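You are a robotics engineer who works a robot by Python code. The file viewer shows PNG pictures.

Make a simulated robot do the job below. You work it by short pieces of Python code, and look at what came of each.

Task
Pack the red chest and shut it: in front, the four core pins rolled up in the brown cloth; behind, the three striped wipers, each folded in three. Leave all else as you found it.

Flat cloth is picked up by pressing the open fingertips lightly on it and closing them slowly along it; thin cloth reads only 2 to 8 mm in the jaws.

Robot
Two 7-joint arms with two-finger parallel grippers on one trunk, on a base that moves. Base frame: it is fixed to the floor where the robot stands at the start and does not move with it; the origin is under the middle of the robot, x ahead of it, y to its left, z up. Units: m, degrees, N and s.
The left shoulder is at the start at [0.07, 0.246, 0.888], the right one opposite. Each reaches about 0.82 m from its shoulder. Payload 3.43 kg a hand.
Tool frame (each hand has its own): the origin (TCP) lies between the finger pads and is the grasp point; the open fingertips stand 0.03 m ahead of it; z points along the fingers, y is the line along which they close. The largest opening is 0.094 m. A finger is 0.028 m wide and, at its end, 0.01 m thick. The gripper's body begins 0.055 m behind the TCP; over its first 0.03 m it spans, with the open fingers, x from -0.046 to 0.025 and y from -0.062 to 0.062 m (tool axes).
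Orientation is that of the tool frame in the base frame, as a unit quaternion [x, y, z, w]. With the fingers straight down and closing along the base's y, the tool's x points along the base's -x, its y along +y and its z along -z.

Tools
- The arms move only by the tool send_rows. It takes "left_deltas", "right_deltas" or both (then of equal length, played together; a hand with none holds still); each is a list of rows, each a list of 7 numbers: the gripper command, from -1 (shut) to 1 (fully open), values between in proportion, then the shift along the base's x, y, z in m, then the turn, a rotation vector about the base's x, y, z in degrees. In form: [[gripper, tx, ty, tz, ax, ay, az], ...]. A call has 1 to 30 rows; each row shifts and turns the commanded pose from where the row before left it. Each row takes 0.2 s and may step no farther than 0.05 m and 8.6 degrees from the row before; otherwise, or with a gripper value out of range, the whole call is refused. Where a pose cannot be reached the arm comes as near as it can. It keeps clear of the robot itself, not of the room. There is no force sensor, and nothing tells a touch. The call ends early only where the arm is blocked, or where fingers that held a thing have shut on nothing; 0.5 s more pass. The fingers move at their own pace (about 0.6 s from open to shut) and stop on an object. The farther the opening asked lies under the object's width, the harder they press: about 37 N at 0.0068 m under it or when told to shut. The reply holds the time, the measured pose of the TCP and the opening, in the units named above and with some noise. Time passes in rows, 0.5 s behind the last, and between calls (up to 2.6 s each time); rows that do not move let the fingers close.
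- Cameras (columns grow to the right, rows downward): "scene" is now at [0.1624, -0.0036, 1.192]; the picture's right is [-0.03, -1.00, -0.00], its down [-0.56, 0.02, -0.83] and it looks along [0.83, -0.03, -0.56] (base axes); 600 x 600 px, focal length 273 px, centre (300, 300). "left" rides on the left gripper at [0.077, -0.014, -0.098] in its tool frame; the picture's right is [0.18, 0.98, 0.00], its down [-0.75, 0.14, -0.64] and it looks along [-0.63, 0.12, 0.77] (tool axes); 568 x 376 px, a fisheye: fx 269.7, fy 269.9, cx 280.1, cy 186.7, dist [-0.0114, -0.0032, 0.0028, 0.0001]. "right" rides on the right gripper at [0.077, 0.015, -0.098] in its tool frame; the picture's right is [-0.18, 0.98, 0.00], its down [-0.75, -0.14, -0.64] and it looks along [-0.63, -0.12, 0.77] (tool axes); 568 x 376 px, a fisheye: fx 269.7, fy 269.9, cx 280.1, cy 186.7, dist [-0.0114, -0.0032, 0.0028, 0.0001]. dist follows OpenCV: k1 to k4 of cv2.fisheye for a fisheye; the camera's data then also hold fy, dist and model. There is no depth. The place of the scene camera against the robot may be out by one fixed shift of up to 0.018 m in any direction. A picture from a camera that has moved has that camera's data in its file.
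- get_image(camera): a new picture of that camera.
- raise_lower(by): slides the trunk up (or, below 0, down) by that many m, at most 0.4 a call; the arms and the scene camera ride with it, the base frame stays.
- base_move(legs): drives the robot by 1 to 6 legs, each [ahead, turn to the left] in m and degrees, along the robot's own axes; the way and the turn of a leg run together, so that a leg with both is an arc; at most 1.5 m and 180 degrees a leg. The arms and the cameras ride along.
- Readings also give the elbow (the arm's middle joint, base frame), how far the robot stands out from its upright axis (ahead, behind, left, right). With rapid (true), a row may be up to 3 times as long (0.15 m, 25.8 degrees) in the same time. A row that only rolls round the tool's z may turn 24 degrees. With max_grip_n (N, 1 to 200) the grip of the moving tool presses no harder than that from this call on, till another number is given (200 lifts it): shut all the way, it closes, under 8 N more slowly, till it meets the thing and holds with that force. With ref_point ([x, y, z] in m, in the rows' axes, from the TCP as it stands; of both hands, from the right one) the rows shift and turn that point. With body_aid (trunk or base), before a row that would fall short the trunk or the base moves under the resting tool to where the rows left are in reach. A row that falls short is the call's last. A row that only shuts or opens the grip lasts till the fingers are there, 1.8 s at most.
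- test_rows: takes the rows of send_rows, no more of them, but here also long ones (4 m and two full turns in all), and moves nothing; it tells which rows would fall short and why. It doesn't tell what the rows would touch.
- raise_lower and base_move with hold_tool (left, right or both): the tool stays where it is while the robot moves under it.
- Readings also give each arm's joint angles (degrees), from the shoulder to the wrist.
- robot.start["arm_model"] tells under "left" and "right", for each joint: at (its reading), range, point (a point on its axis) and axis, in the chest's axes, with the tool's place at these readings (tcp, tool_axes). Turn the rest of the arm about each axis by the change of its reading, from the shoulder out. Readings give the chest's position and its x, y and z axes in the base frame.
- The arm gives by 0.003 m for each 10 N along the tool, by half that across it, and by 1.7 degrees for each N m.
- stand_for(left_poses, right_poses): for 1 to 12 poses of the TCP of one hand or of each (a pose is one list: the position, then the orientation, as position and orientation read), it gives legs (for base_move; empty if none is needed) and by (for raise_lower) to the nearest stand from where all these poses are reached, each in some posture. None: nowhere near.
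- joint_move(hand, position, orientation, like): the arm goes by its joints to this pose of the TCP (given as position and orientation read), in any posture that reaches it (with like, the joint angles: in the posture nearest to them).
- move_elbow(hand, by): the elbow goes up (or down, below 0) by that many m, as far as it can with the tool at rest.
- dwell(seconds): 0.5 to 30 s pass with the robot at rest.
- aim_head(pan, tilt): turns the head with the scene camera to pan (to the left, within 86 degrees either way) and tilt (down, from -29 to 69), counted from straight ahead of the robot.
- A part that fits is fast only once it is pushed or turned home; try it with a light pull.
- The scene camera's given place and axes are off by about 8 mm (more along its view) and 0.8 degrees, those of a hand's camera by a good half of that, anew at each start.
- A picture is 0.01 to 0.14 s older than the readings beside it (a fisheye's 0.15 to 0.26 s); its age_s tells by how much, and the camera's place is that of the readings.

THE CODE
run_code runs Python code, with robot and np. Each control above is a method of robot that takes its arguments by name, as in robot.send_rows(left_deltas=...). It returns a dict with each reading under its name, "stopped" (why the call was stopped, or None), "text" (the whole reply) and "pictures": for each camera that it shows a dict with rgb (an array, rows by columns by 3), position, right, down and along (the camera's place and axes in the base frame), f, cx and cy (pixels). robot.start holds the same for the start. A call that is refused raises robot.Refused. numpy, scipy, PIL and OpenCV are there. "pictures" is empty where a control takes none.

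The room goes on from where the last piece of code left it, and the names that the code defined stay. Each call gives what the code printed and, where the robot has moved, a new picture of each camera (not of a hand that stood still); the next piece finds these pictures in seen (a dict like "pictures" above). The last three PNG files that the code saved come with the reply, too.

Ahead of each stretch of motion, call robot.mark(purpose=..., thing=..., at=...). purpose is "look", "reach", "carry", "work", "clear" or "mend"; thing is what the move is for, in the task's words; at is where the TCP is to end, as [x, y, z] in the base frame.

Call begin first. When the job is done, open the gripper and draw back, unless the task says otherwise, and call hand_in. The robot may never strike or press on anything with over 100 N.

Request:
begin()

```text
The code runs in /workdir/runs/start0.
time_s: 0.0
left_position: [0.4599, 0.0765, 1.1321]
left_orientation: [0.0, 1.0, 0.0, 0.001]
left_gripper_width: 0.094
left_joint angles: [155.6, -4.0, 36.8, 39.2, 60.9, -163.5, 103.1]
left_elbow: [0.211, 0.209, 1.14]
right_position: [0.364, -0.2169, 1.0913]
right_orientation: [0.0, 1.0, 0.003, 0.001]
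right_gripper_width: 0.094
right_joint angles: [164.3, 40.1, 61.0, 87.7, 30.5, -156.2, 112.9]
right_elbow: [0.148, -0.413, 1.113]
trunk travel left (down, up): [-0.468, 0.372]
robot x, y, heading: [0.0006, -0.0008, -0.0]
stands out: [0.51, 0.27, 0.31, 0.49]
chest position: [0.0001, -0.0001, 0.8875]
chest axes: [[1.0, 0.0, -0.0001], [0.0, 1.0, 0.0001], [0.0001, -0.0001, 1.0]]
head pan, tilt: [-1.8, 33.8]
at 0 s; pictures: scene, right, left
```

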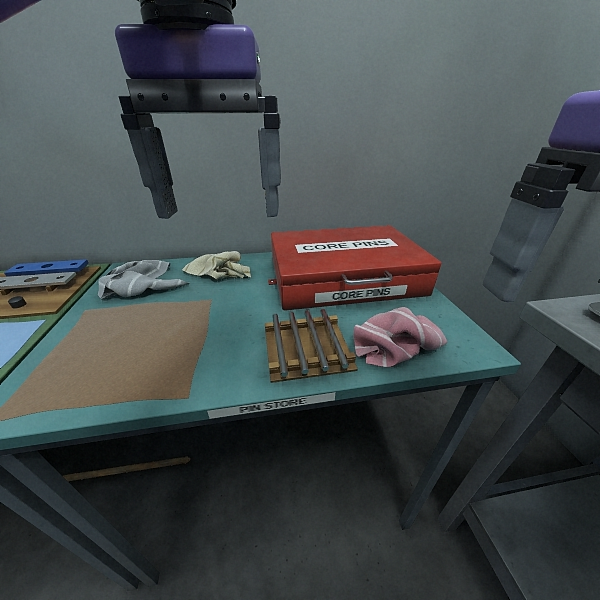

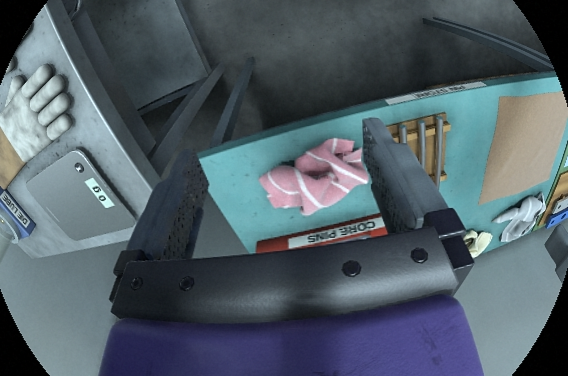

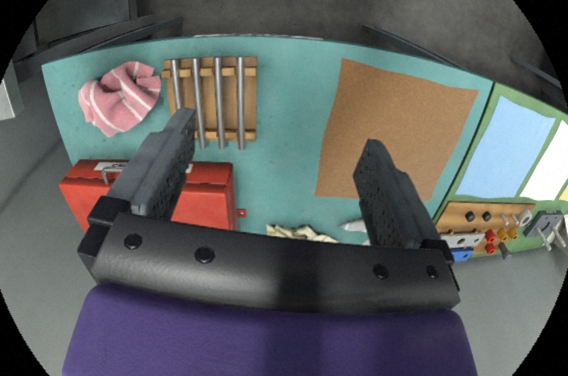

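```python
import cv2, json
from PIL import Image
S=robot.start
print(S.keys())
for k,v in S['pictures'].items():
    print(k,{a:(b if a!='rgb' else b.shape) for a,b in v.items()})
print(S['arm_model'])
def save(rgb,name,box=None,z=2):
    im=Image.fromarray(rgb)
    if box: im=im.crop(box)
    im=im.resize((int(im.width*z),int(im.height*z)),Image.BICUBIC); im.save(name)
save(S['pictures']['scene']['rgb'],'a.png',(0,200,300,450),4)
save(S['pictures']['scene']['rgb'],'b.png',(240,200,540,450),4)
save(S['pictures']['left']['rgb'],'c.png',None,2.5)
```

```text
dict_keys(['stopped', 'text', 'time_s', 'left_position', 'left_orientation', 'left_gripper_width', 'left_joint angles', 'left_elbow', 'right_position', 'right_orientation', 'right_gripper_width', 'right_joint angles', 'right_elbow', 'trunk travel left (down, up)', 'robot x, y, heading', 'stands out', 'chest position', 'chest axes', 'head pan, tilt', 'pictures', 'arm_model'])
scene {'position': array([ 0.1624, -0.0036,  1.192 ]), 'right': array([-3.110e-02, -9.995e-01, -1.000e-04]), 'down': array([-0.5563,  0.0173, -0.8308]), 'along': array([ 0.8304, -0.0258, -0.5566]), 'f': 272.7, 'cx': 300.0, 'cy': 300.0, 'age_s': 0.032, 'rgb': (600, 600, 3)}
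right {'position': array([ 0.2873, -0.2037,  1.1889]), 'right': array([0.185 , 0.9828, 0.0044]), 'down': array([ 0.7521, -0.1444,  0.643 ]), 'along': array([ 0.6326, -0.1156, -0.7658]), 'f': 269.7, 'cx': 280.1, 'cy': 186.7, 'fy': 269.9, 'dist': array([-0.0114, -0.0032,  0.0028,  0.0001]), 'model': 'fisheye', 'age_s': 0.168, 'rgb': (376, 568, 3)}
left {'position': array([0.3827, 0.0628, 1.2294]), 'right': array([-1.823e-01,  9.832e-01, -8.000e-04]), 'down': array([0.7526, 0.14  , 0.6435]), 'along': array([ 0.6329,  0.1167, -0.7654]), 'f': 269.7, 'cx': 280.1, 'cy': 186.7, 'fy': 269.9, 'dist': array([-0.0114, -0.0032,  0.0028,  0.0001]), 'model': 'fisheye', 'age_s': 0.202, 'rgb': (376, 568, 3)}
{'left': {'at': [155.56, -3.97, 36.78, 39.24, 60.89, -163.51, 103.06], 'range': [[-66.0, 170.0], [-23.0, 147.0], [-147.0, 147.0], [2.0, 144.0], [-164.0, 164.0], [-164.0, 164.0], [-172.0, 172.0]], 'point': [[0.0699, 0.1771, 0.0001], [0.0699, 0.2463, 0.0001], [0.1058, 0.2403, 0.0789], [0.2105, 0.2086, 0.2521], [0.2843, 0.1749, 0.3279], [0.4595, 0.0767, 0.4348], [0.4596, 0.0767, 0.3798]], 'axis': [[0.0, -1.0, 0.0001], [-0.9104, 0.0, 0.4137], [-0.4127, 0.0692, -0.9082], [0.5681, 0.799, -0.1973], [-0.77, 0.4314, -0.47], [-0.8442, 0.1962, 0.4989], [-0.0015, 0.0002, 1.0]], 'slides': [False, False, False, False, False, False, False], 'tcp': [0.4598, 0.0767, 0.2448], 'tool_axes': [[-1.0, 0.0005, -0.0015], [0.0005, 1.0, -0.0002], [0.0015, -0.0002, -1.0]]}, 'right': {'at': [164.25, 40.07, 61.02, 87.7, 30.5, -156.18, 112.89], 'range': [[-66.0, 170.0], [-23.0, 147.0], [-147.0, 147.0], [2.0, 144.0], [-164.0, 164.0], [-164.0, 164.0], [-172.0, 172.0]], 'point': [[0.0699, -0.177, 0.0001], [0.0699, -0.2462, 0.0001], [0.088, -0.3021, 0.0641], [0.1484, -0.4127, 0.2255], [0.2209, -0.3638, 0.2939], [0.3635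, -0.2175, 0.3939], [0.3636, -0.2173, 0.3389]], 'axis': [[0.0, -1.0, 0.0001], [0.9625, 0.0, -0.2713], [0.2076, -0.6437, 0.7365], [-0.7573, 0.3708, 0.5376], [0.627, 0.643, 0.4397], [0.7984, 0.3394, -0.4973], [0.0016, 0.0046, -1.0]], 'slides': [False, False, False, False, False, False, False], 'tcp': [0.3638, -0.2167, 0.2039], 'tool_axes': [[-1.0, -0.0003, -0.0016], [-0.0003, 1.0, 0.0046], [0.0016, 0.0046, -1.0]]}}
at 0 s; pictures: a.png, b.png, c.png
```

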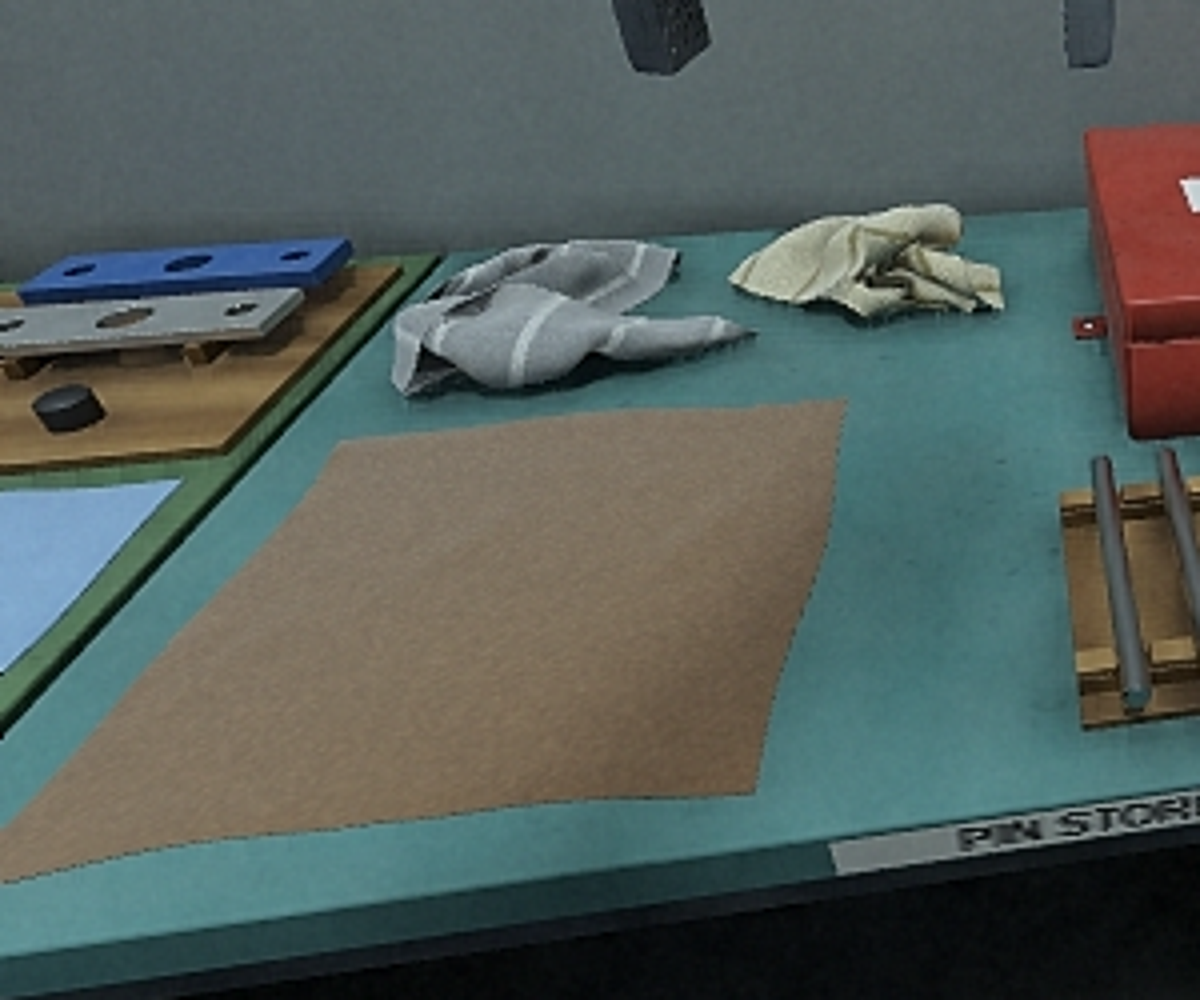

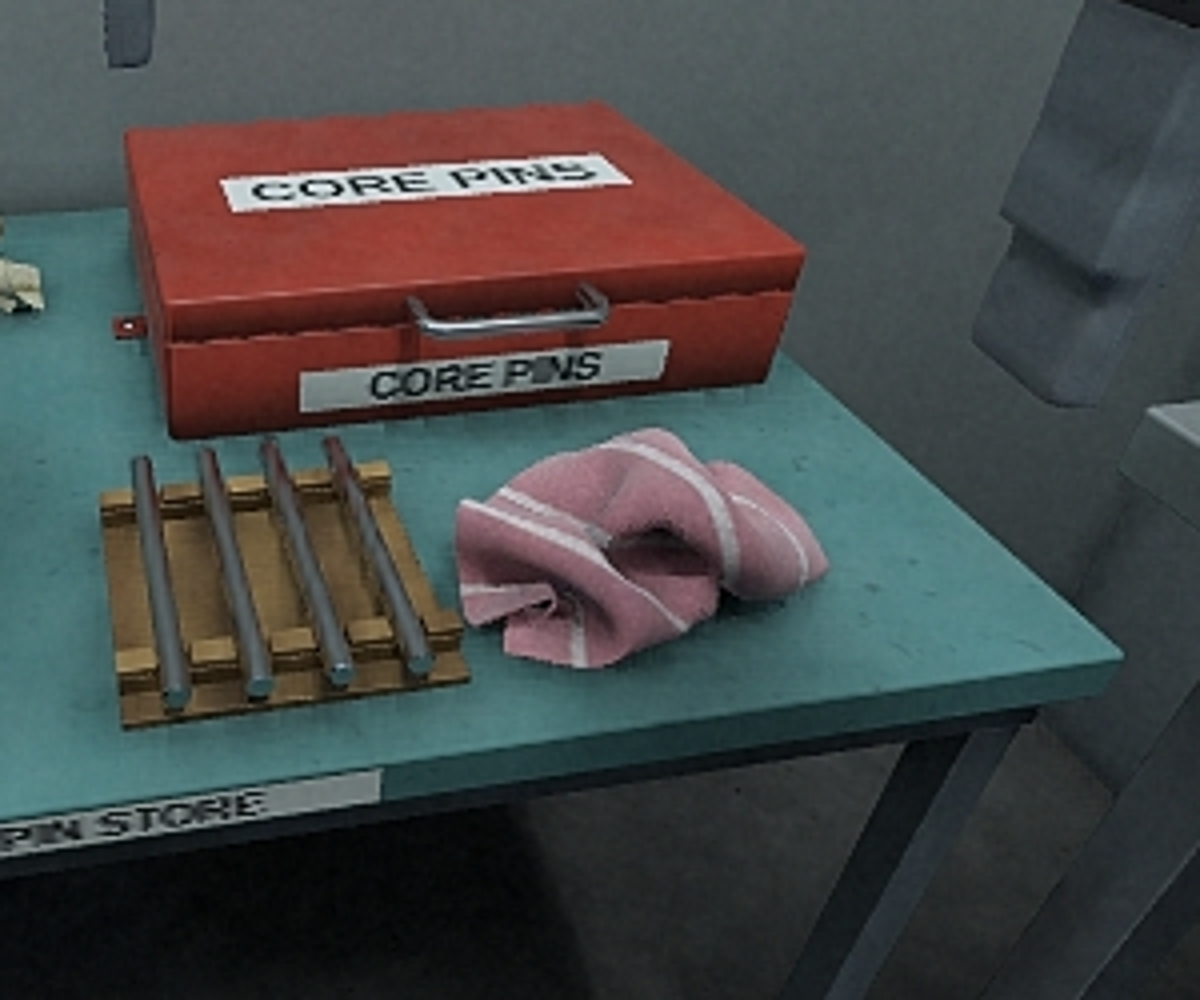

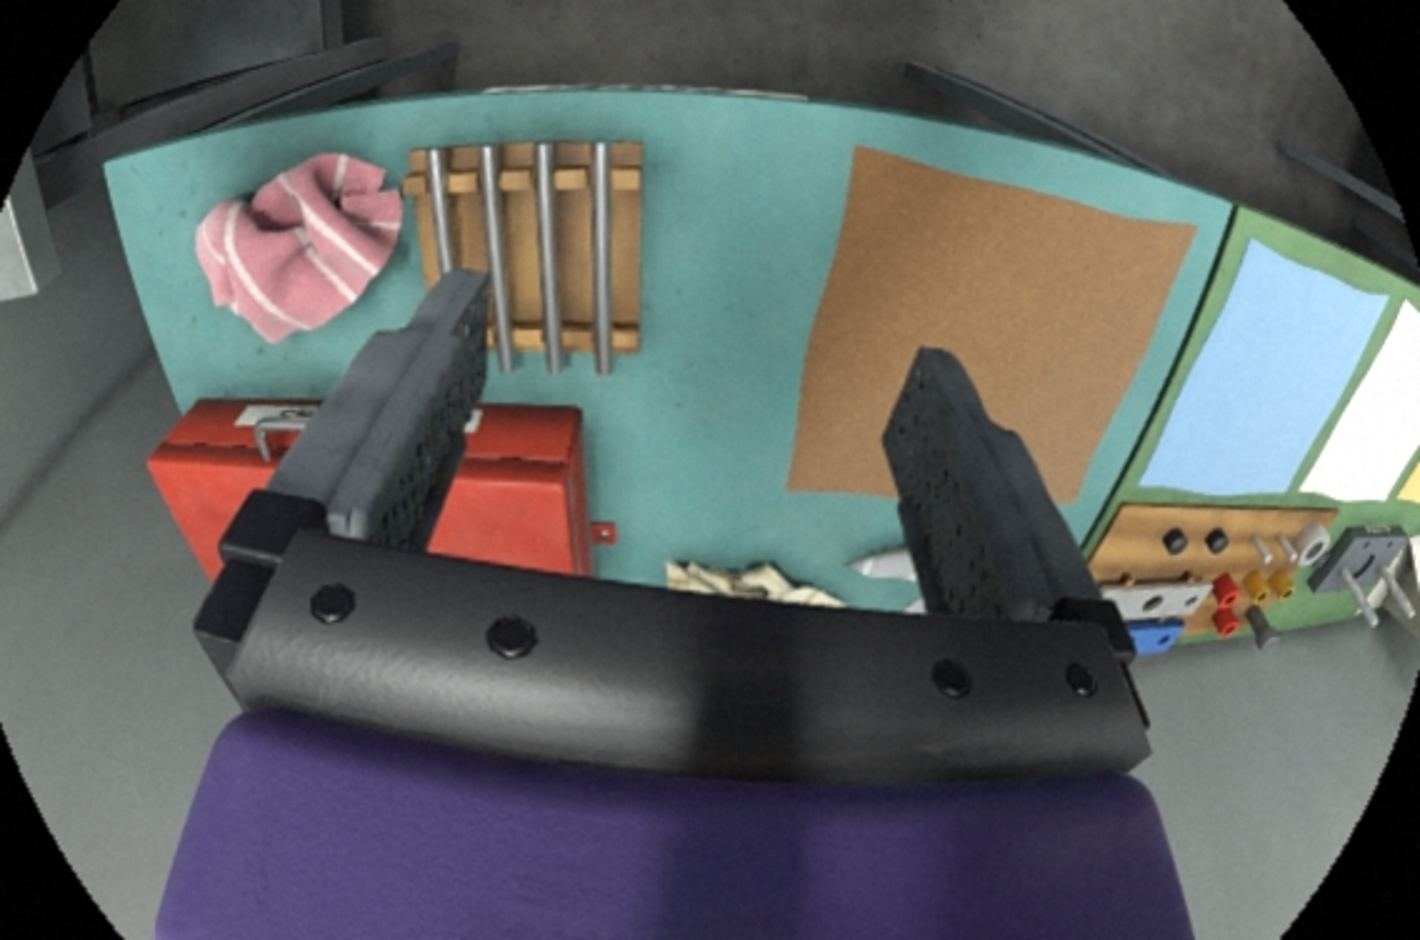

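```python
from scipy.spatial.transform import Rotation as R
def ray(c,u,v):
    if c.get('model')=='fisheye':
        x=(u-c['cx'])/c['f']; y=(v-c['cy'])/c['fy']; td=np.hypot(x,y); k=c['dist']; t=td
        for _ in range(12):
            t-= (t*(1+k[0]*t**2+k[1]*t**4+k[2]*t**6+k[3]*t**8)-td)/(1+3*k[0]*t**2+5*k[1]*t**4+7*k[2]*t**6+9*k[3]*t**8)
        s=np.sin(t)/max(td,1e-9); d=np.array([x*s,y*s,np.cos(t)])
    else:
        d=np.array([(u-c['cx'])/c['f'],(v-c['cy'])/c['f'],1.])
    w=d[0]*np.array(c['right'])+d[1]*np.array(c['down'])+d[2]*np.array(c['along'])
    return np.array(c['position']),w/np.linalg.norm(w)
def proj(c,P):
    P=np.asarray(P,float); q=P-np.array(c['position'])
    x=q@np.array(c['right']);y=q@np.array(c['down']);z=q@np.array(c['along'])
    if c.get('model')=='fisheye':
        r=np.hypot(x,y); t=np.arctan2(r,z); k=c['dist']
        td=t*(1+k[0]*t**2+k[1]*t**4+k[2]*t**6+k[3]*t**8); s=td/np.maximum(r,1e-9)
        return np.stack([c['cx']+c['f']*x*s,c['cy']+c['fy']*y*s],-1)
    z=np.where(z>1e-3,z,1e-3)
    return np.stack([c['cx']+c['f']*x/z,c['cy']+c['f']*y/z],-1)
def onz(c,u,v,z):
    o,d=ray(c,u,v); return o+d*(z-o[2])/d[2]
def tri(*obs):
    A=np.zeros((3,3));b=np.zeros(3);rs=[]
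    for c,u,v in obs:
        o,d=ray(c,u,v);M=np.eye(3)-np.outer(d,d);A+=M;b+=M@o;rs.append((o,M))
    p=np.linalg.solve(A,b); return p,[round(float(np.linalg.norm(M@(p-o))),4) for o,M in rs]
np.set_printoptions(precision=4,suppress=True,linewidth=160)
P0=S['pictures'];sc,le,ri=P0['scene'],P0['left'],P0['right']
pairs={'cloth near right':((756/4,200+794/4),(855/2.5,147/2.5)),
'cloth far right':((847/4,200+401/4),(788/2.5,490/2.5)),
'cloth far left':((340/4,200+441/4),(1076/2.5,502/2.5)),
'table near right':((240+1124/4,200+656/4),(105/2.5,163/2.5)),
'rack near left':((240+122/4,200+728/4),(642/2.5,143/2.5)),
'chest bl':((240+172/4,200+438/4),(581/2.5,408/2.5)),
'chest top right':((240+805/4,200+250/4),(148/2.5,462/2.5)),
'chest top left':((240+166/4,200+303/4),(566/2.5,485/2.5)),
'screw':((240+129/4,200+326/4),(605/2.5,534/2.5)),
}
for k,(a,b) in pairs.items(): print(k,tri((sc,*a),(le,*b)))
save(ri['rgb'],'c.png',None,2.5)
```

```text
cloth near right (array([0.4579, 0.1762, 0.7975]), [0.0014, 0.0014])
cloth far right (array([0.746 , 0.2046, 0.8046]), [0.0013, 0.0013])
cloth far left (array([0.7108, 0.4965, 0.8051]), [0.0014, 0.0014])
table near right (array([ 0.5076, -0.4238,  0.8014]), [0.008, 0.008])
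rack near left (array([0.4823, 0.0411, 0.8039]), [0.0027, 0.0027])
chest bl (array([0.6879, 0.0233, 0.8123]), [0.0031, 0.0031])
chest top right (array([ 0.7397, -0.3534,  0.9004]), [0.0063, 0.0063])
chest top left (array([0.6849, 0.0246, 0.9043]), [0.0044, 0.0044])
screw (array([0.8198, 0.055 , 0.8138]), [0.0023, 0.0023])
at 0 s; pictures: c.png
```

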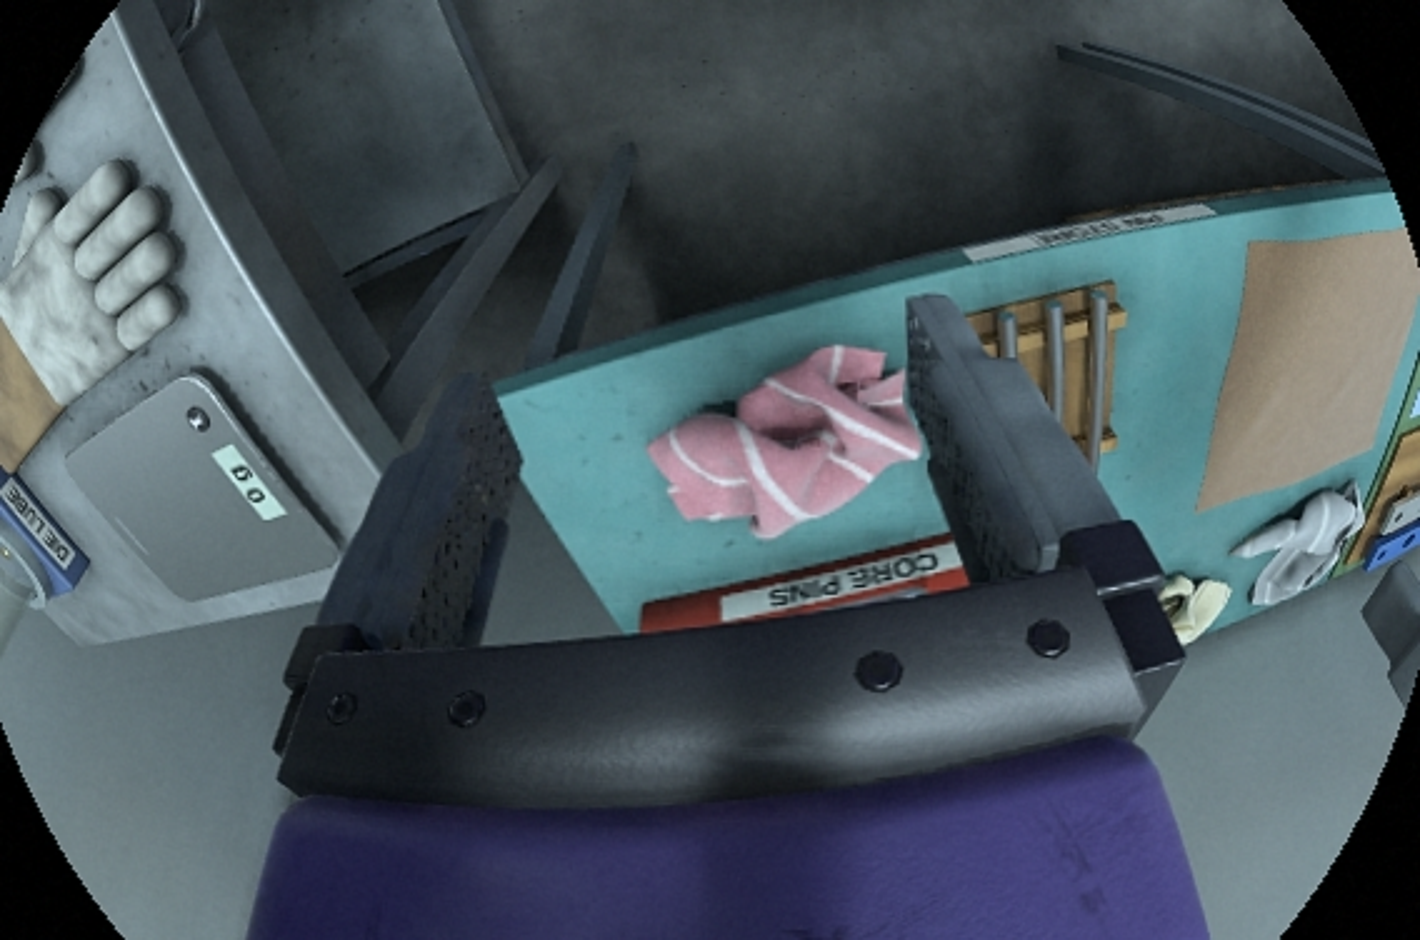

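```python
def grab(cam,n=1):
    cs=[]
    for i in range(n):
        r=robot.get_image(camera=cam); cs.append(r['pictures'][cam])
    c=dict(cs[-1]); c['rgb']=np.clip(np.mean([x['rgb'].astype(float) for x in cs],0),0,255).astype(np.uint8)
    return c
def ortho(c,z,x0,x1,y0,y1,name=None,res=0.001,grid=0.05,gain=1.0):
    # picture: up=+x, left=+y
    xs=np.arange(x1,x0,-res);ys=np.arange(y1,y0,-res)
    X,Y=np.meshgrid(xs,ys,indexing='ij');P=np.stack([X,Y,np.full_like(X,z)],-1)
    uv=proj(c,P).astype(np.float32)
    im=cv2.remap(c['rgb'],uv[...,0],uv[...,1],cv2.INTER_CUBIC)
    im=np.clip(im.astype(float)*gain,0,255).astype(np.uint8)
    if grid:
        ov=im.copy()
        for x in np.arange(np.ceil(x0/grid)*grid,x1,grid):
            r=int(round((x1-x)/res));cv2.line(ov,(0,r),(im.shape[1],r),(255,255,0),1)
        for y in np.arange(np.ceil(y0/grid)*grid,y1,grid):
            r=int(round((y1-y)/res));cv2.line(ov,(r,0),(r,im.shape[0]),(255,255,0),1)
        im=cv2.addWeighted(im,0.75,ov,0.25,0)
        for x in np.arange(np.ceil(x0/grid)*grid,x1,grid):
            r=int(round((x1-x)/res));cv2.putText(im,'%.2f'%x,(2,r-2),0,0.4,(255,255,0),1)
        for y in np.arange(np.ceil(y0/grid)*grid,y1,grid):
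            r=int(round((y1-y)/res));cv2.putText(im,'%.2f'%y,(r+2,12),0,0.4,(255,255,0),1)
    if name: Image.fromarray(im).save(name)
    return im
sc=grab('scene',6); le=grab('left',4); ri=grab('right',4)
ortho(sc,0.802,0.35,1.1,-0.5,0.7,'a.png',gain=1.3)
ortho(le,0.802,0.35,1.1,-0.5,0.7,'b.png')
save(sc['rgb'],'c.png',(90,240,270,310),8)
print(sc['position'],sc['along'])
```

```text
[ 0.1624 -0.0036  1.192 ] [ 0.8304 -0.0258 -0.5566]
at 0 s; pictures: a.png, b.png, c.png
```

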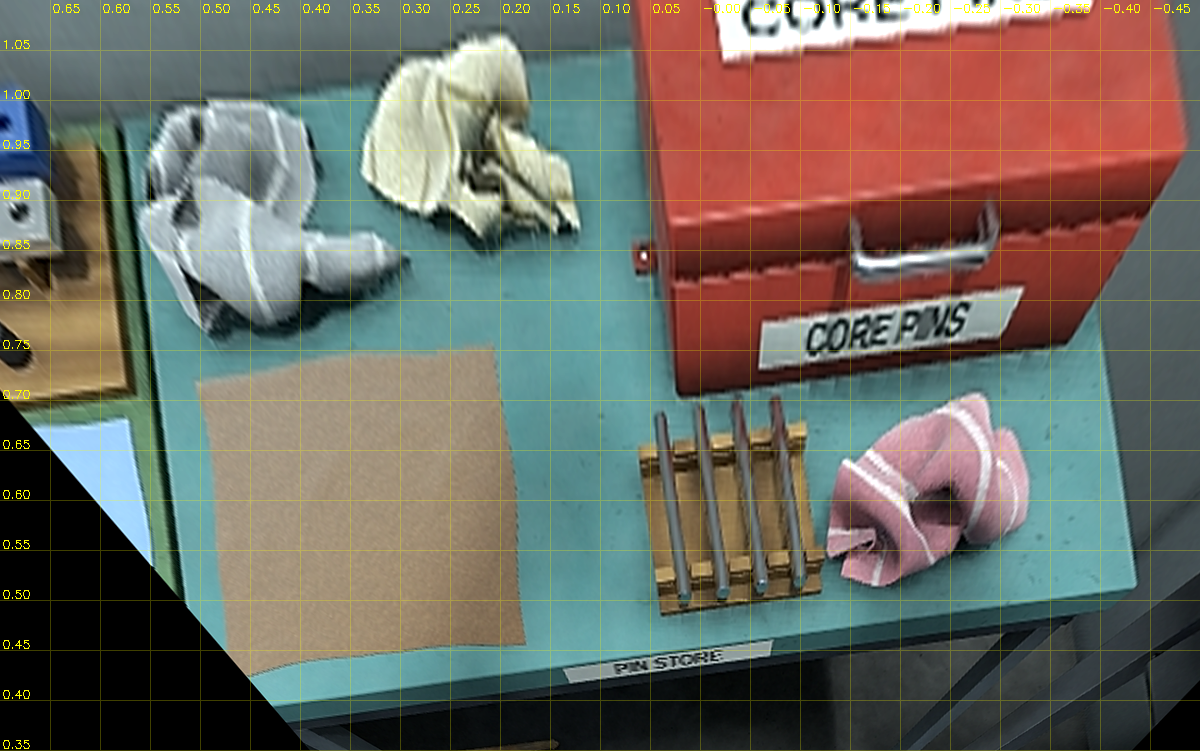

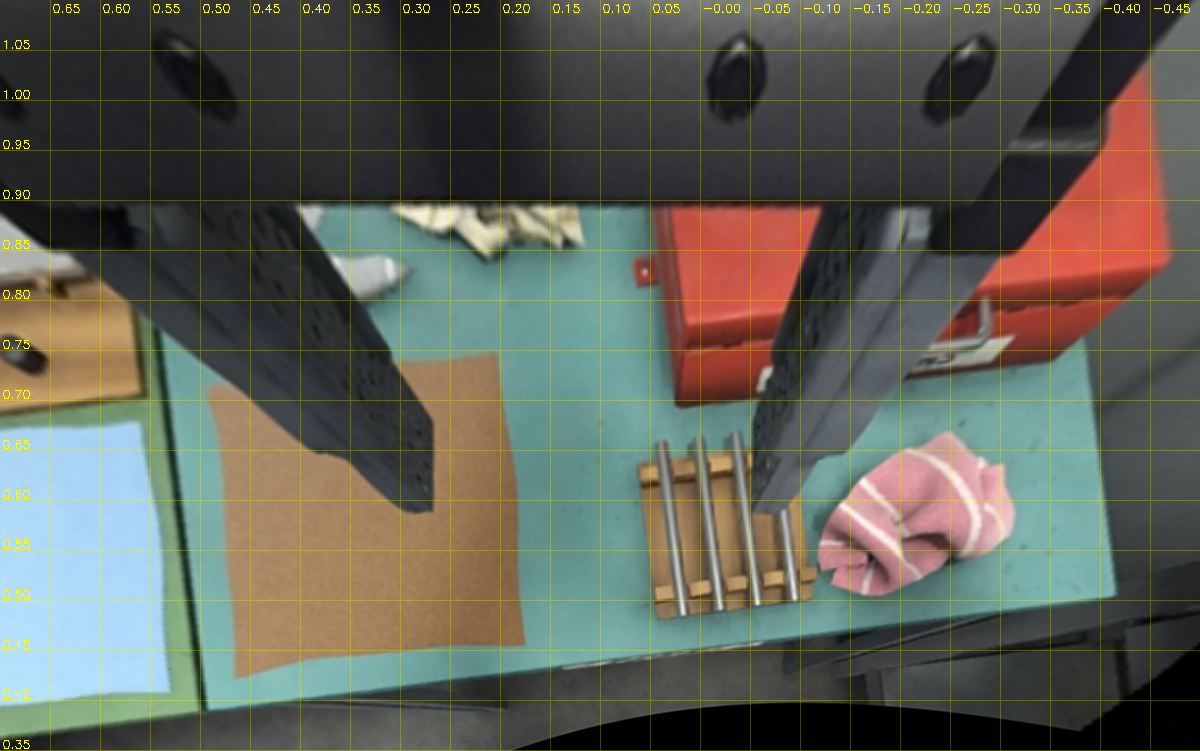

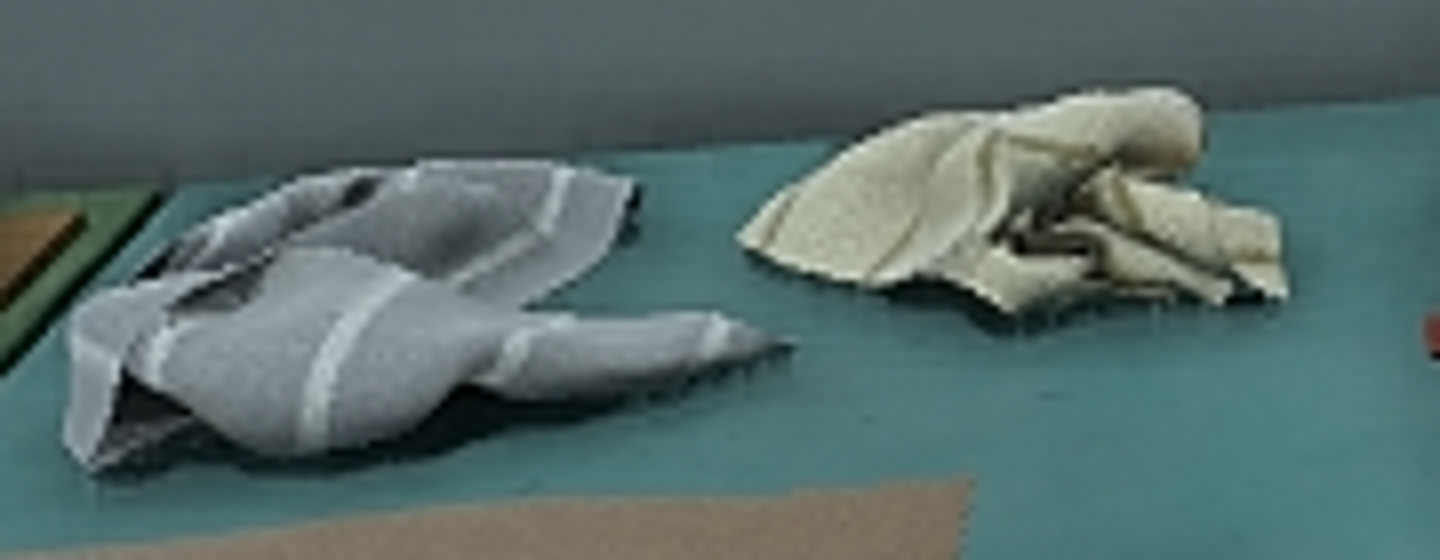

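```python
robot.mark(purpose='look',thing='bench and the room beside it',at=list(S['right_position']))
r=robot.aim_head(pan=-55,tilt=50); hR=grab('scene',3)
r=robot.aim_head(pan=25,tilt=50); hL=grab('scene',3)
print(r['text'])
save(hR['rgb'],'a.png',None,1.7);save(hL['rgb'],'b.png',None,1.7)
print(hR['position'],hL['position'])
```

```text
time_s: 3.5
left_position: [0.46, 0.0765, 1.1321]
left_orientation: [0.0, 1.0, 0.0, 0.001]
left_gripper_width: 0.094
left_joint angles: [155.6, -4.0, 36.8, 39.2, 60.9, -163.5, 103.1]
left_elbow: [0.211, 0.209, 1.14]
right_position: [0.364, -0.2169, 1.0913]
right_orientation: [0.0, 1.0, 0.003, 0.001]
right_gripper_width: 0.094
right_joint angles: [164.3, 40.1, 61.0, 87.7, 30.5, -156.2, 112.9]
right_elbow: [0.148, -0.413, 1.113]
trunk travel left (down, up): [-0.468, 0.372]
robot x, y, heading: [0.0006, -0.0008, -0.0]
stands out: [0.51, 0.27, 0.31, 0.49]
chest position: [0.0001, -0.0001, 0.8875]
chest axes: [[1.0, 0.0, -0.0001], [0.0, 1.0, 0.0001], [0.0001, -0.0001, 1.0]]
head pan, tilt: [25.0, 50.1]
[ 0.1049 -0.078   1.1623] [0.1364 0.0401 1.1623]
at 4 s; pictures: scene, a.png, b.png
```

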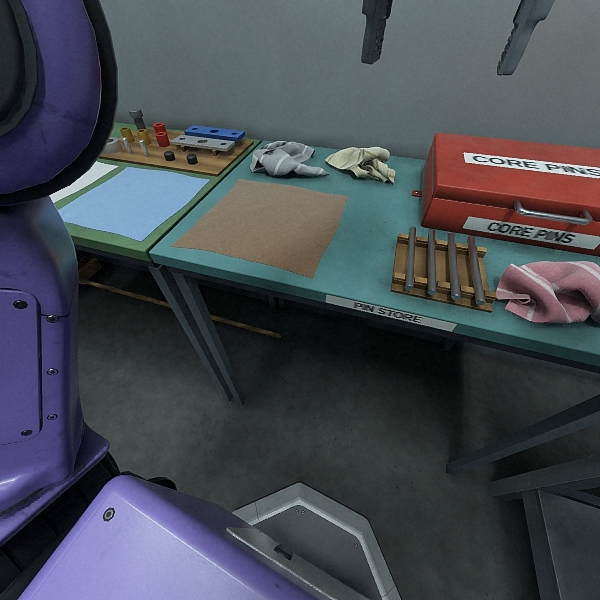

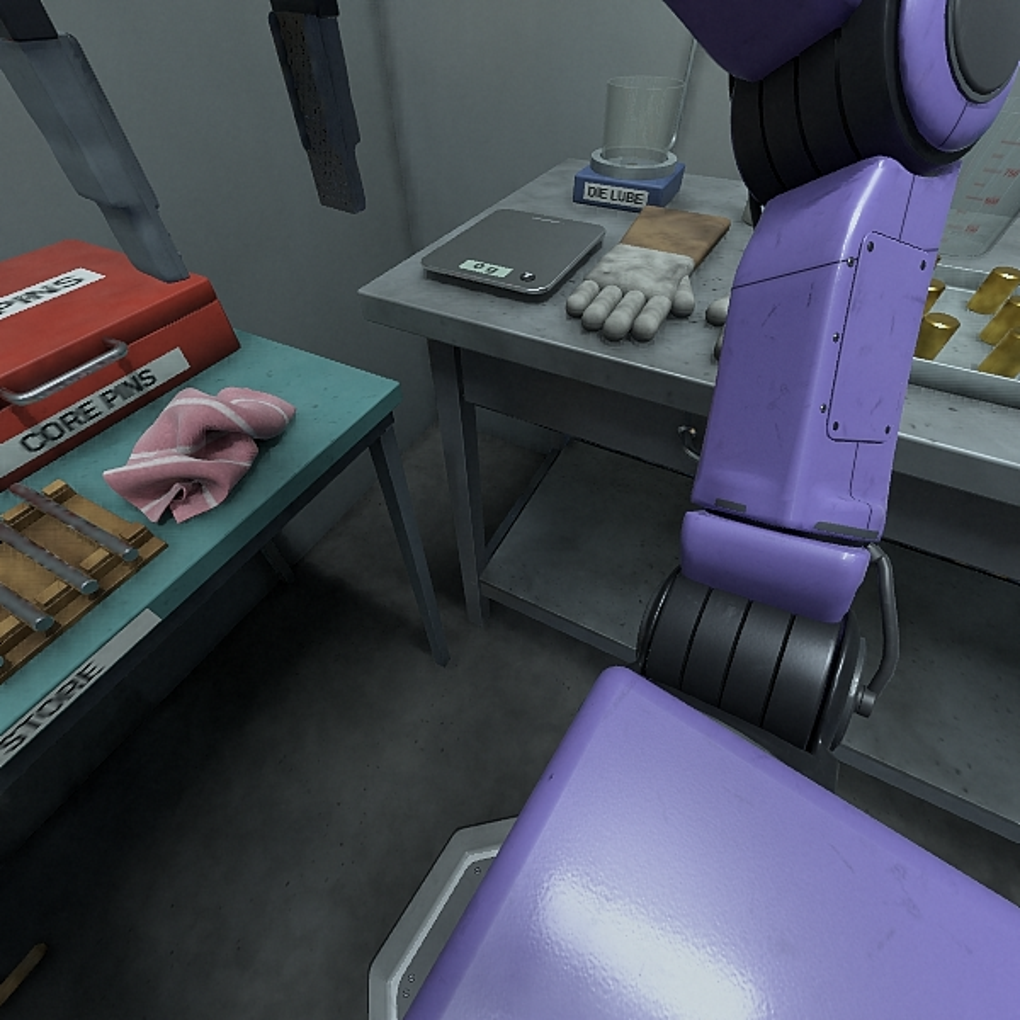

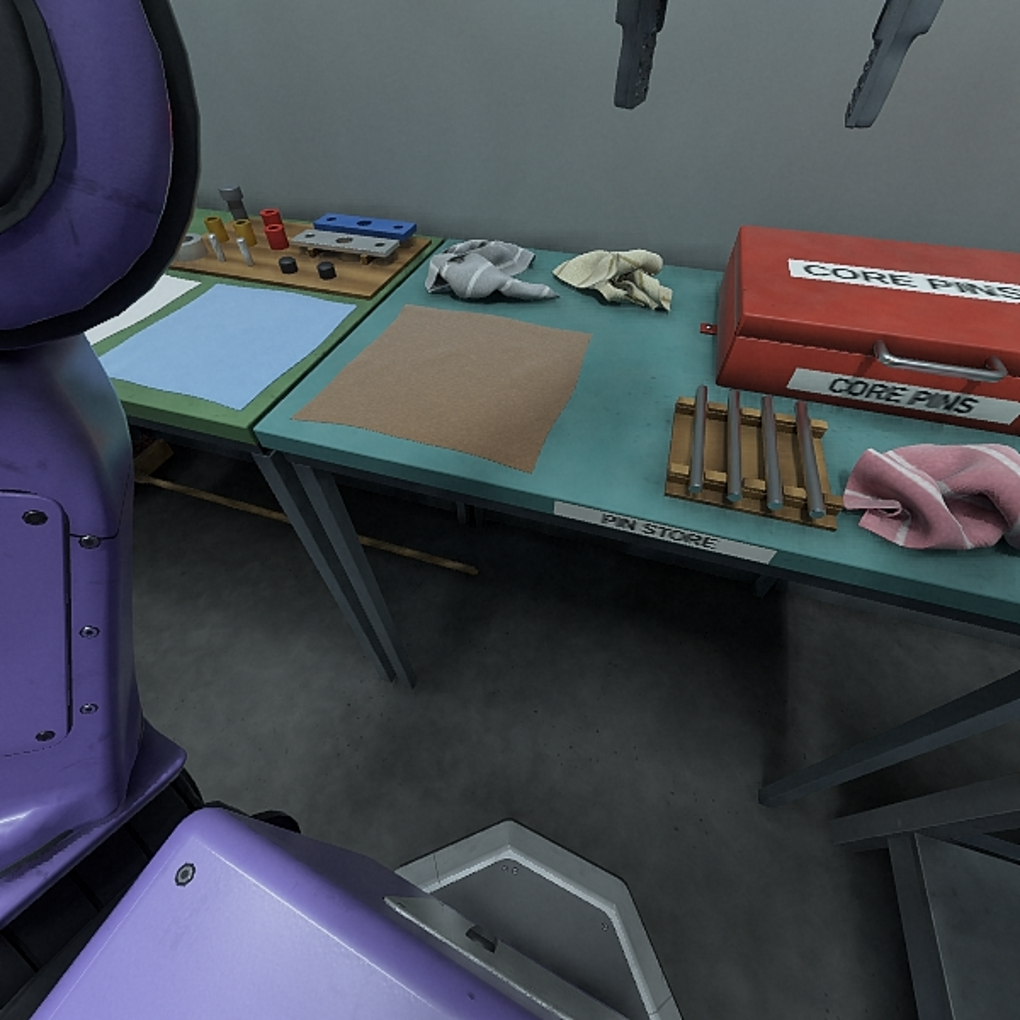

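```python
print('steel corner',tri((sc,240+1148/4,200+408/4),(hR,358/1.7,291/1.7)))
for z in (0.9,0.92): print([onz(hR,u/1.7,v/1.7,z) for u,v in[(358,291),(710,388),(1015,460)]])
print('legs',onz(hL,405/1.7,685/1.7,0),onz(hL,765/1.7,803/1.7,0),onz(hR,443/1.7,665/1.7,0),onz(hR,478/1.7,625/1.7,0))
print('broom',onz(hL,478/1.7,572/1.7,0.01))
for z in (0.15,0.3): print('base',[onz(hL,u/1.7,v/1.7,z) for u,v in[(510,820),(623,880),(680,1018),(397,870)]])
print('handle L',tri((sc,240+432/4,200+327/4),(hL,884/1.7,358/1.7)))
print('handle R',tri((sc,240+600/4,200+314/4),(hL,1000/1.7,377/1.7),(hR,123/1.7,352/1.7),(le,258/2.5,426/2.5)))
print('chest back left top',tri((sc,240+126/4,200+131/4),(hL,741/1.7,226/1.7)), onz(sc,240+126/4,200+131/4,0.902),onz(sc,240+600/4,200+103/4,0.902))
# arm model
AM=S['arm_model']
def fk(side,q,full=False):
    m=AM[side];Rm=np.eye(3);t=np.zeros(3);pts=[];axs=[]
    for i in range(7):
        p=np.array(m['point'][i]);a=np.array(m['axis'][i]);a=a/np.linalg.norm(a)
        pts.append(Rm@p+t);axs.append(Rm@a)
        Ri=R.from_rotvec(a*np.radians(q[i]-m['at'][i])).as_matrix()
        t=Rm@(p-Ri@p)+t;Rm=Rm@Ri
    T=Rm@np.array(m['tcp'])+t;Q=Rm@np.array(m['tool_axes']).T
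    return (T,Q,np.array(pts),np.array(axs)) if full else (T,Q)
for s in('left','right'):
    for q in ([0,0,0,2,0,0,0],[0,0,0,90,0,0,0],[90,0,0,2,0,0,0]):
        T,Q,p,a=fk(s,q,True);print(s,q,T,p[3],p[5],Q[:,0],Q[:,2])
```

```text
steel corner (array([ 0.5294, -0.3963,  0.9317]), [0.0023, 0.0023])
[array([ 0.583 , -0.4357,  0.9   ]), array([ 0.1629, -0.4894,  0.9   ]), array([-0.0735, -0.5363,  0.9   ])]
[array([ 0.5466, -0.4085,  0.92  ]), array([ 0.1585, -0.458 ,  0.92  ]), array([-0.0599, -0.5013,  0.92  ])]
legs [0.3937 0.4482 0.    ] [ 0.5078 -0.3881  0.    ] [ 0.5072 -0.3527  0.    ] [ 0.5015 -0.4916  0.    ]
broom [0.7571 0.4328 0.01  ]
base [array([0.2352, 0.0864, 0.15  ]), array([ 0.2391, -0.1246,  0.15  ]), array([ 0.1191, -0.2464,  0.15  ]), array([0.0873, 0.2326, 0.15  ])]
base [array([0.2205, 0.0795, 0.3   ]), array([ 0.2239, -0.1002,  0.3   ]), array([ 0.1216, -0.2039,  0.3   ]), array([0.0946, 0.2041, 0.3   ])]
handle L (array([ 0.6223, -0.1105,  0.926 ]), [0.0016, 0.0016])
handle R (array([ 0.6666, -0.2062,  0.9074]), [0.0054, 0.0102, 0.0074, 0.0079])
chest back left top (array([0.8643, 0.0506, 0.9383]), [0.0007, 0.0007]) [0.9629 0.0577 0.902 ] [ 1.0151 -0.3199  0.902 ]
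left [0, 0, 0, 2, 0, 0, 0] [ 0.0516  0.2463 -0.8147] [ 0.0403  0.2462 -0.2894] [ 0.0582  0.2463 -0.6248] [-0.9994 -0.0001  0.0348] [-0.0348 -0.0001 -0.9994]
left [0, 0, 0, 90, 0, 0, 0] [-0.4842  0.2463 -0.3191] [ 0.0403  0.2462 -0.2894] [-0.2942  0.2463 -0.3191] [-0.0001  0.0001  1.    ] [-1.     -0.     -0.0001]
left [90, 0, 0, 2, 0, 0, 0] [ 0.8846  0.2464 -0.0182] [ 0.3594  0.2463 -0.0295] [ 0.6948  0.2463 -0.0116] [-0.0348 -0.0002 -0.9994] [ 0.9994 -0.     -0.0348]
right [0, 0, 0, 2, 0, 0, 0] [ 0.0516 -0.2464 -0.8145] [ 0.0403 -0.2462 -0.2894] [ 0.0583 -0.2463 -0.6247] [-0.9994 -0.      0.0347] [-0.0347 -0.0002 -0.9994]
right [0, 0, 0, 90, 0, 0, 0] [-0.4842 -0.2463 -0.319 ] [ 0.0403 -0.2462 -0.2894] [-0.2942 -0.2463 -0.3191] [-0.0002  0.0003  1.    ] [-1.     -0.     -0.0002]
right [90, 0, 0, 2, 0, 0, 0] [ 0.8845 -0.2463 -0.0182] [ 0.3594 -0.2462 -0.0295] [ 0.6947 -0.2463 -0.0115] [-0.0347 -0.0002 -0.9994] [ 0.9994 -0.0001 -0.0347]
at 4 s; pictures: none, as the robot has not moved
```

```python
YAW=np.radians(7.2); RT=R.from_euler('z',YAW).as_matrix()
def W(p): return RT@np.asarray(p,float)      # bench frame -> base frame
def T_(p): return RT.T@np.asarray(p,float)
def tcam(c):
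    d=dict(c)
    for k in('position','right','down','along'): d[k]=T_(c[k])
    return d
ST={}
def upd(r):
    for k,v in r.items():
        if k not in('pictures',): ST[k]=v
    return r
def pose(s): return T_(ST[s+'_position']), RT.T@R.from_quat(ST[s+'_orientation']).as_matrix()
def show():
    for s in('left','right'):
        p,Q=pose(s);print(s,p,'z',Q[:,2].round(2),'y',Q[:,1].round(2),'w',ST[s+'_gripper_width'],'q',ST[s+'_joint angles'])
    print('t',ST['time_s'],'stopped',ST.get('stopped'),'base',ST['robot x, y, heading'],'chest',T_(ST['chest position']))
def mark(p,t,at): robot.mark(purpose=p,thing=t,at=[float(x) for x in W(at)])
mark('reach','red chest handle',[0.65,-0.254,0.89])
upd(robot.raise_lower(by=0.18))
upd(robot.base_move(legs=[[0.20,7.2]]))
print(ST['text'])
upd(robot.aim_head(pan=-5,tilt=55))
s1=grab('scene',4);l1=grab('left',2);r1=grab('right',2)
show()
ortho(tcam(s1),0.802,0.40,1.15,-0.55,0.55,'a.png',gain=1.3)
```

```text
time_s: 8.5
left_position: [0.6454, 0.145, 1.3125]
left_orientation: [-0.062, 0.998, 0.0, 0.001]
left_gripper_width: 0.094
left_joint angles: [155.4, -4.0, 36.9, 39.0, 61.2, -163.9, 103.5]
left_elbow: [0.383, 0.245, 1.319]
right_position: [0.5865, -0.1581, 1.2717]
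right_orientation: [-0.063, 0.998, 0.003, 0.001]
right_gripper_width: 0.094
right_joint angles: [164.4, 40.0, 60.9, 87.6, 30.6, -156.3, 112.9]
right_elbow: [0.398, -0.379, 1.293]
trunk travel left (down, up): [-0.647, 0.193]
robot x, y, heading: [0.2015, 0.0103, 7.1]
stands out: [0.51, 0.27, 0.31, 0.49]
chest position: [0.1986, 0.012, 1.0672]
chest axes: [[0.9922, 0.1244, 0.0008], [-0.1244, 0.9922, 0.0002], [-0.0008, -0.0003, 1.0]]
head pan, tilt: [25.0, 50.1]
left [0.6597 0.0631 1.312 ] z [ 0. -0. -1.] y [ 0.  1. -0.] w 0.094 q [155.4, -4.0, 36.9, 39.0, 61.2, -163.9, 103.5]
right [ 0.5633 -0.2301  1.2714] z [ 0.    0.01 -1.  ] y [-0.    1.    0.01] w 0.094 q [164.4, 40.0, 60.9, 87.6, 30.6, -156.3, 112.9]
t 9.9 stopped None base [0.2015, 0.0103, 7.2] chest [ 0.1995 -0.0128  1.0672]
at 10 s; pictures: scene, right, left, a.png
```

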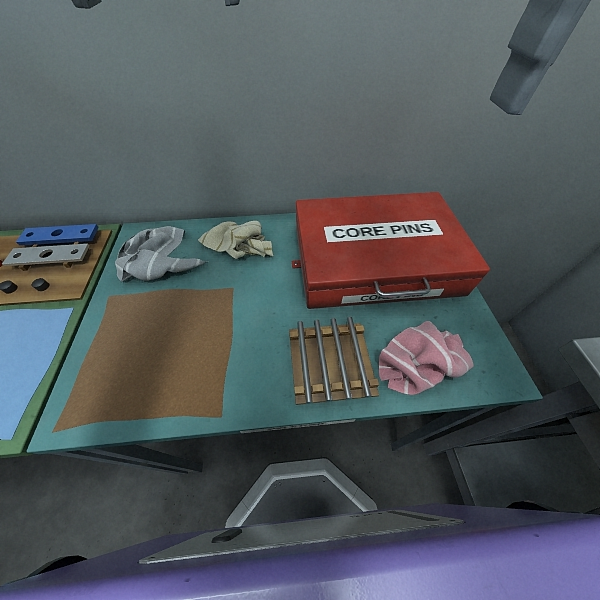

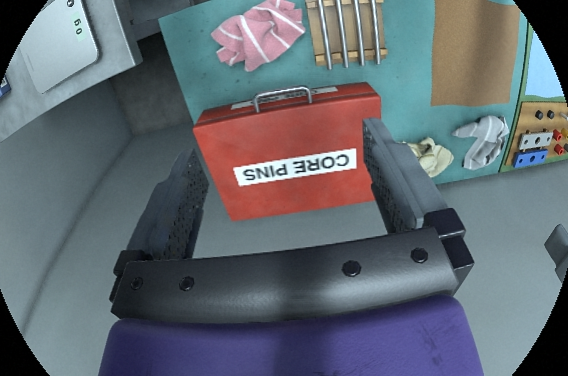

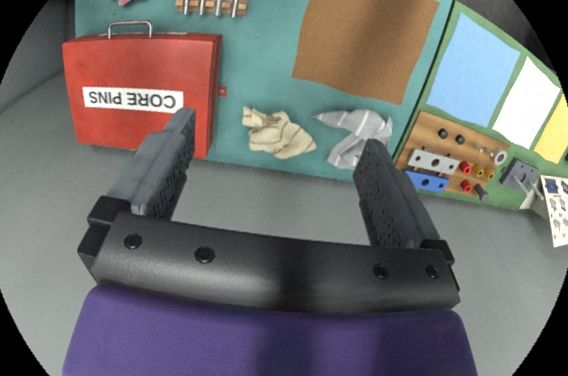

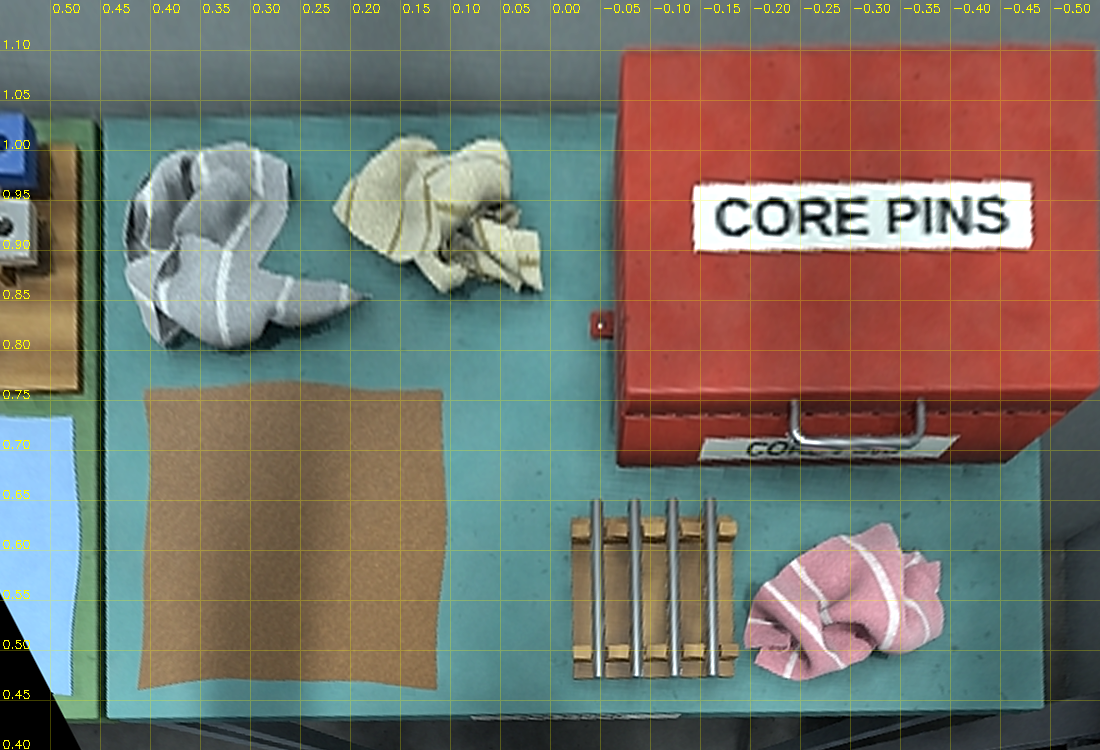

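```python
def zoom(c,box,z,name,step=20,gain=1.0):
    x0,y0,x1,y1=box
    M=np.array([[1/z,0,x0],[0,1/z,y0]])
    im=cv2.warpAffine(c['rgb'],M,(int((x1-x0)*z),int((y1-y0)*z)),flags=cv2.INTER_CUBIC|cv2.WARP_INVERSE_MAP)
    im=np.clip(im*float(gain),0,255).astype(np.uint8)
    if name: Image.fromarray(im).save(name)
    return im
zoom(s1,(20,180,560,460),3,'a.png',gain=1.2)
zoom(l1,(40,0,440,200),4,'b.png')
zoom(r1,(140,0,540,240),4,'c.png')
```

```text
at 10 s; pictures: a.png, b.png, c.png
```

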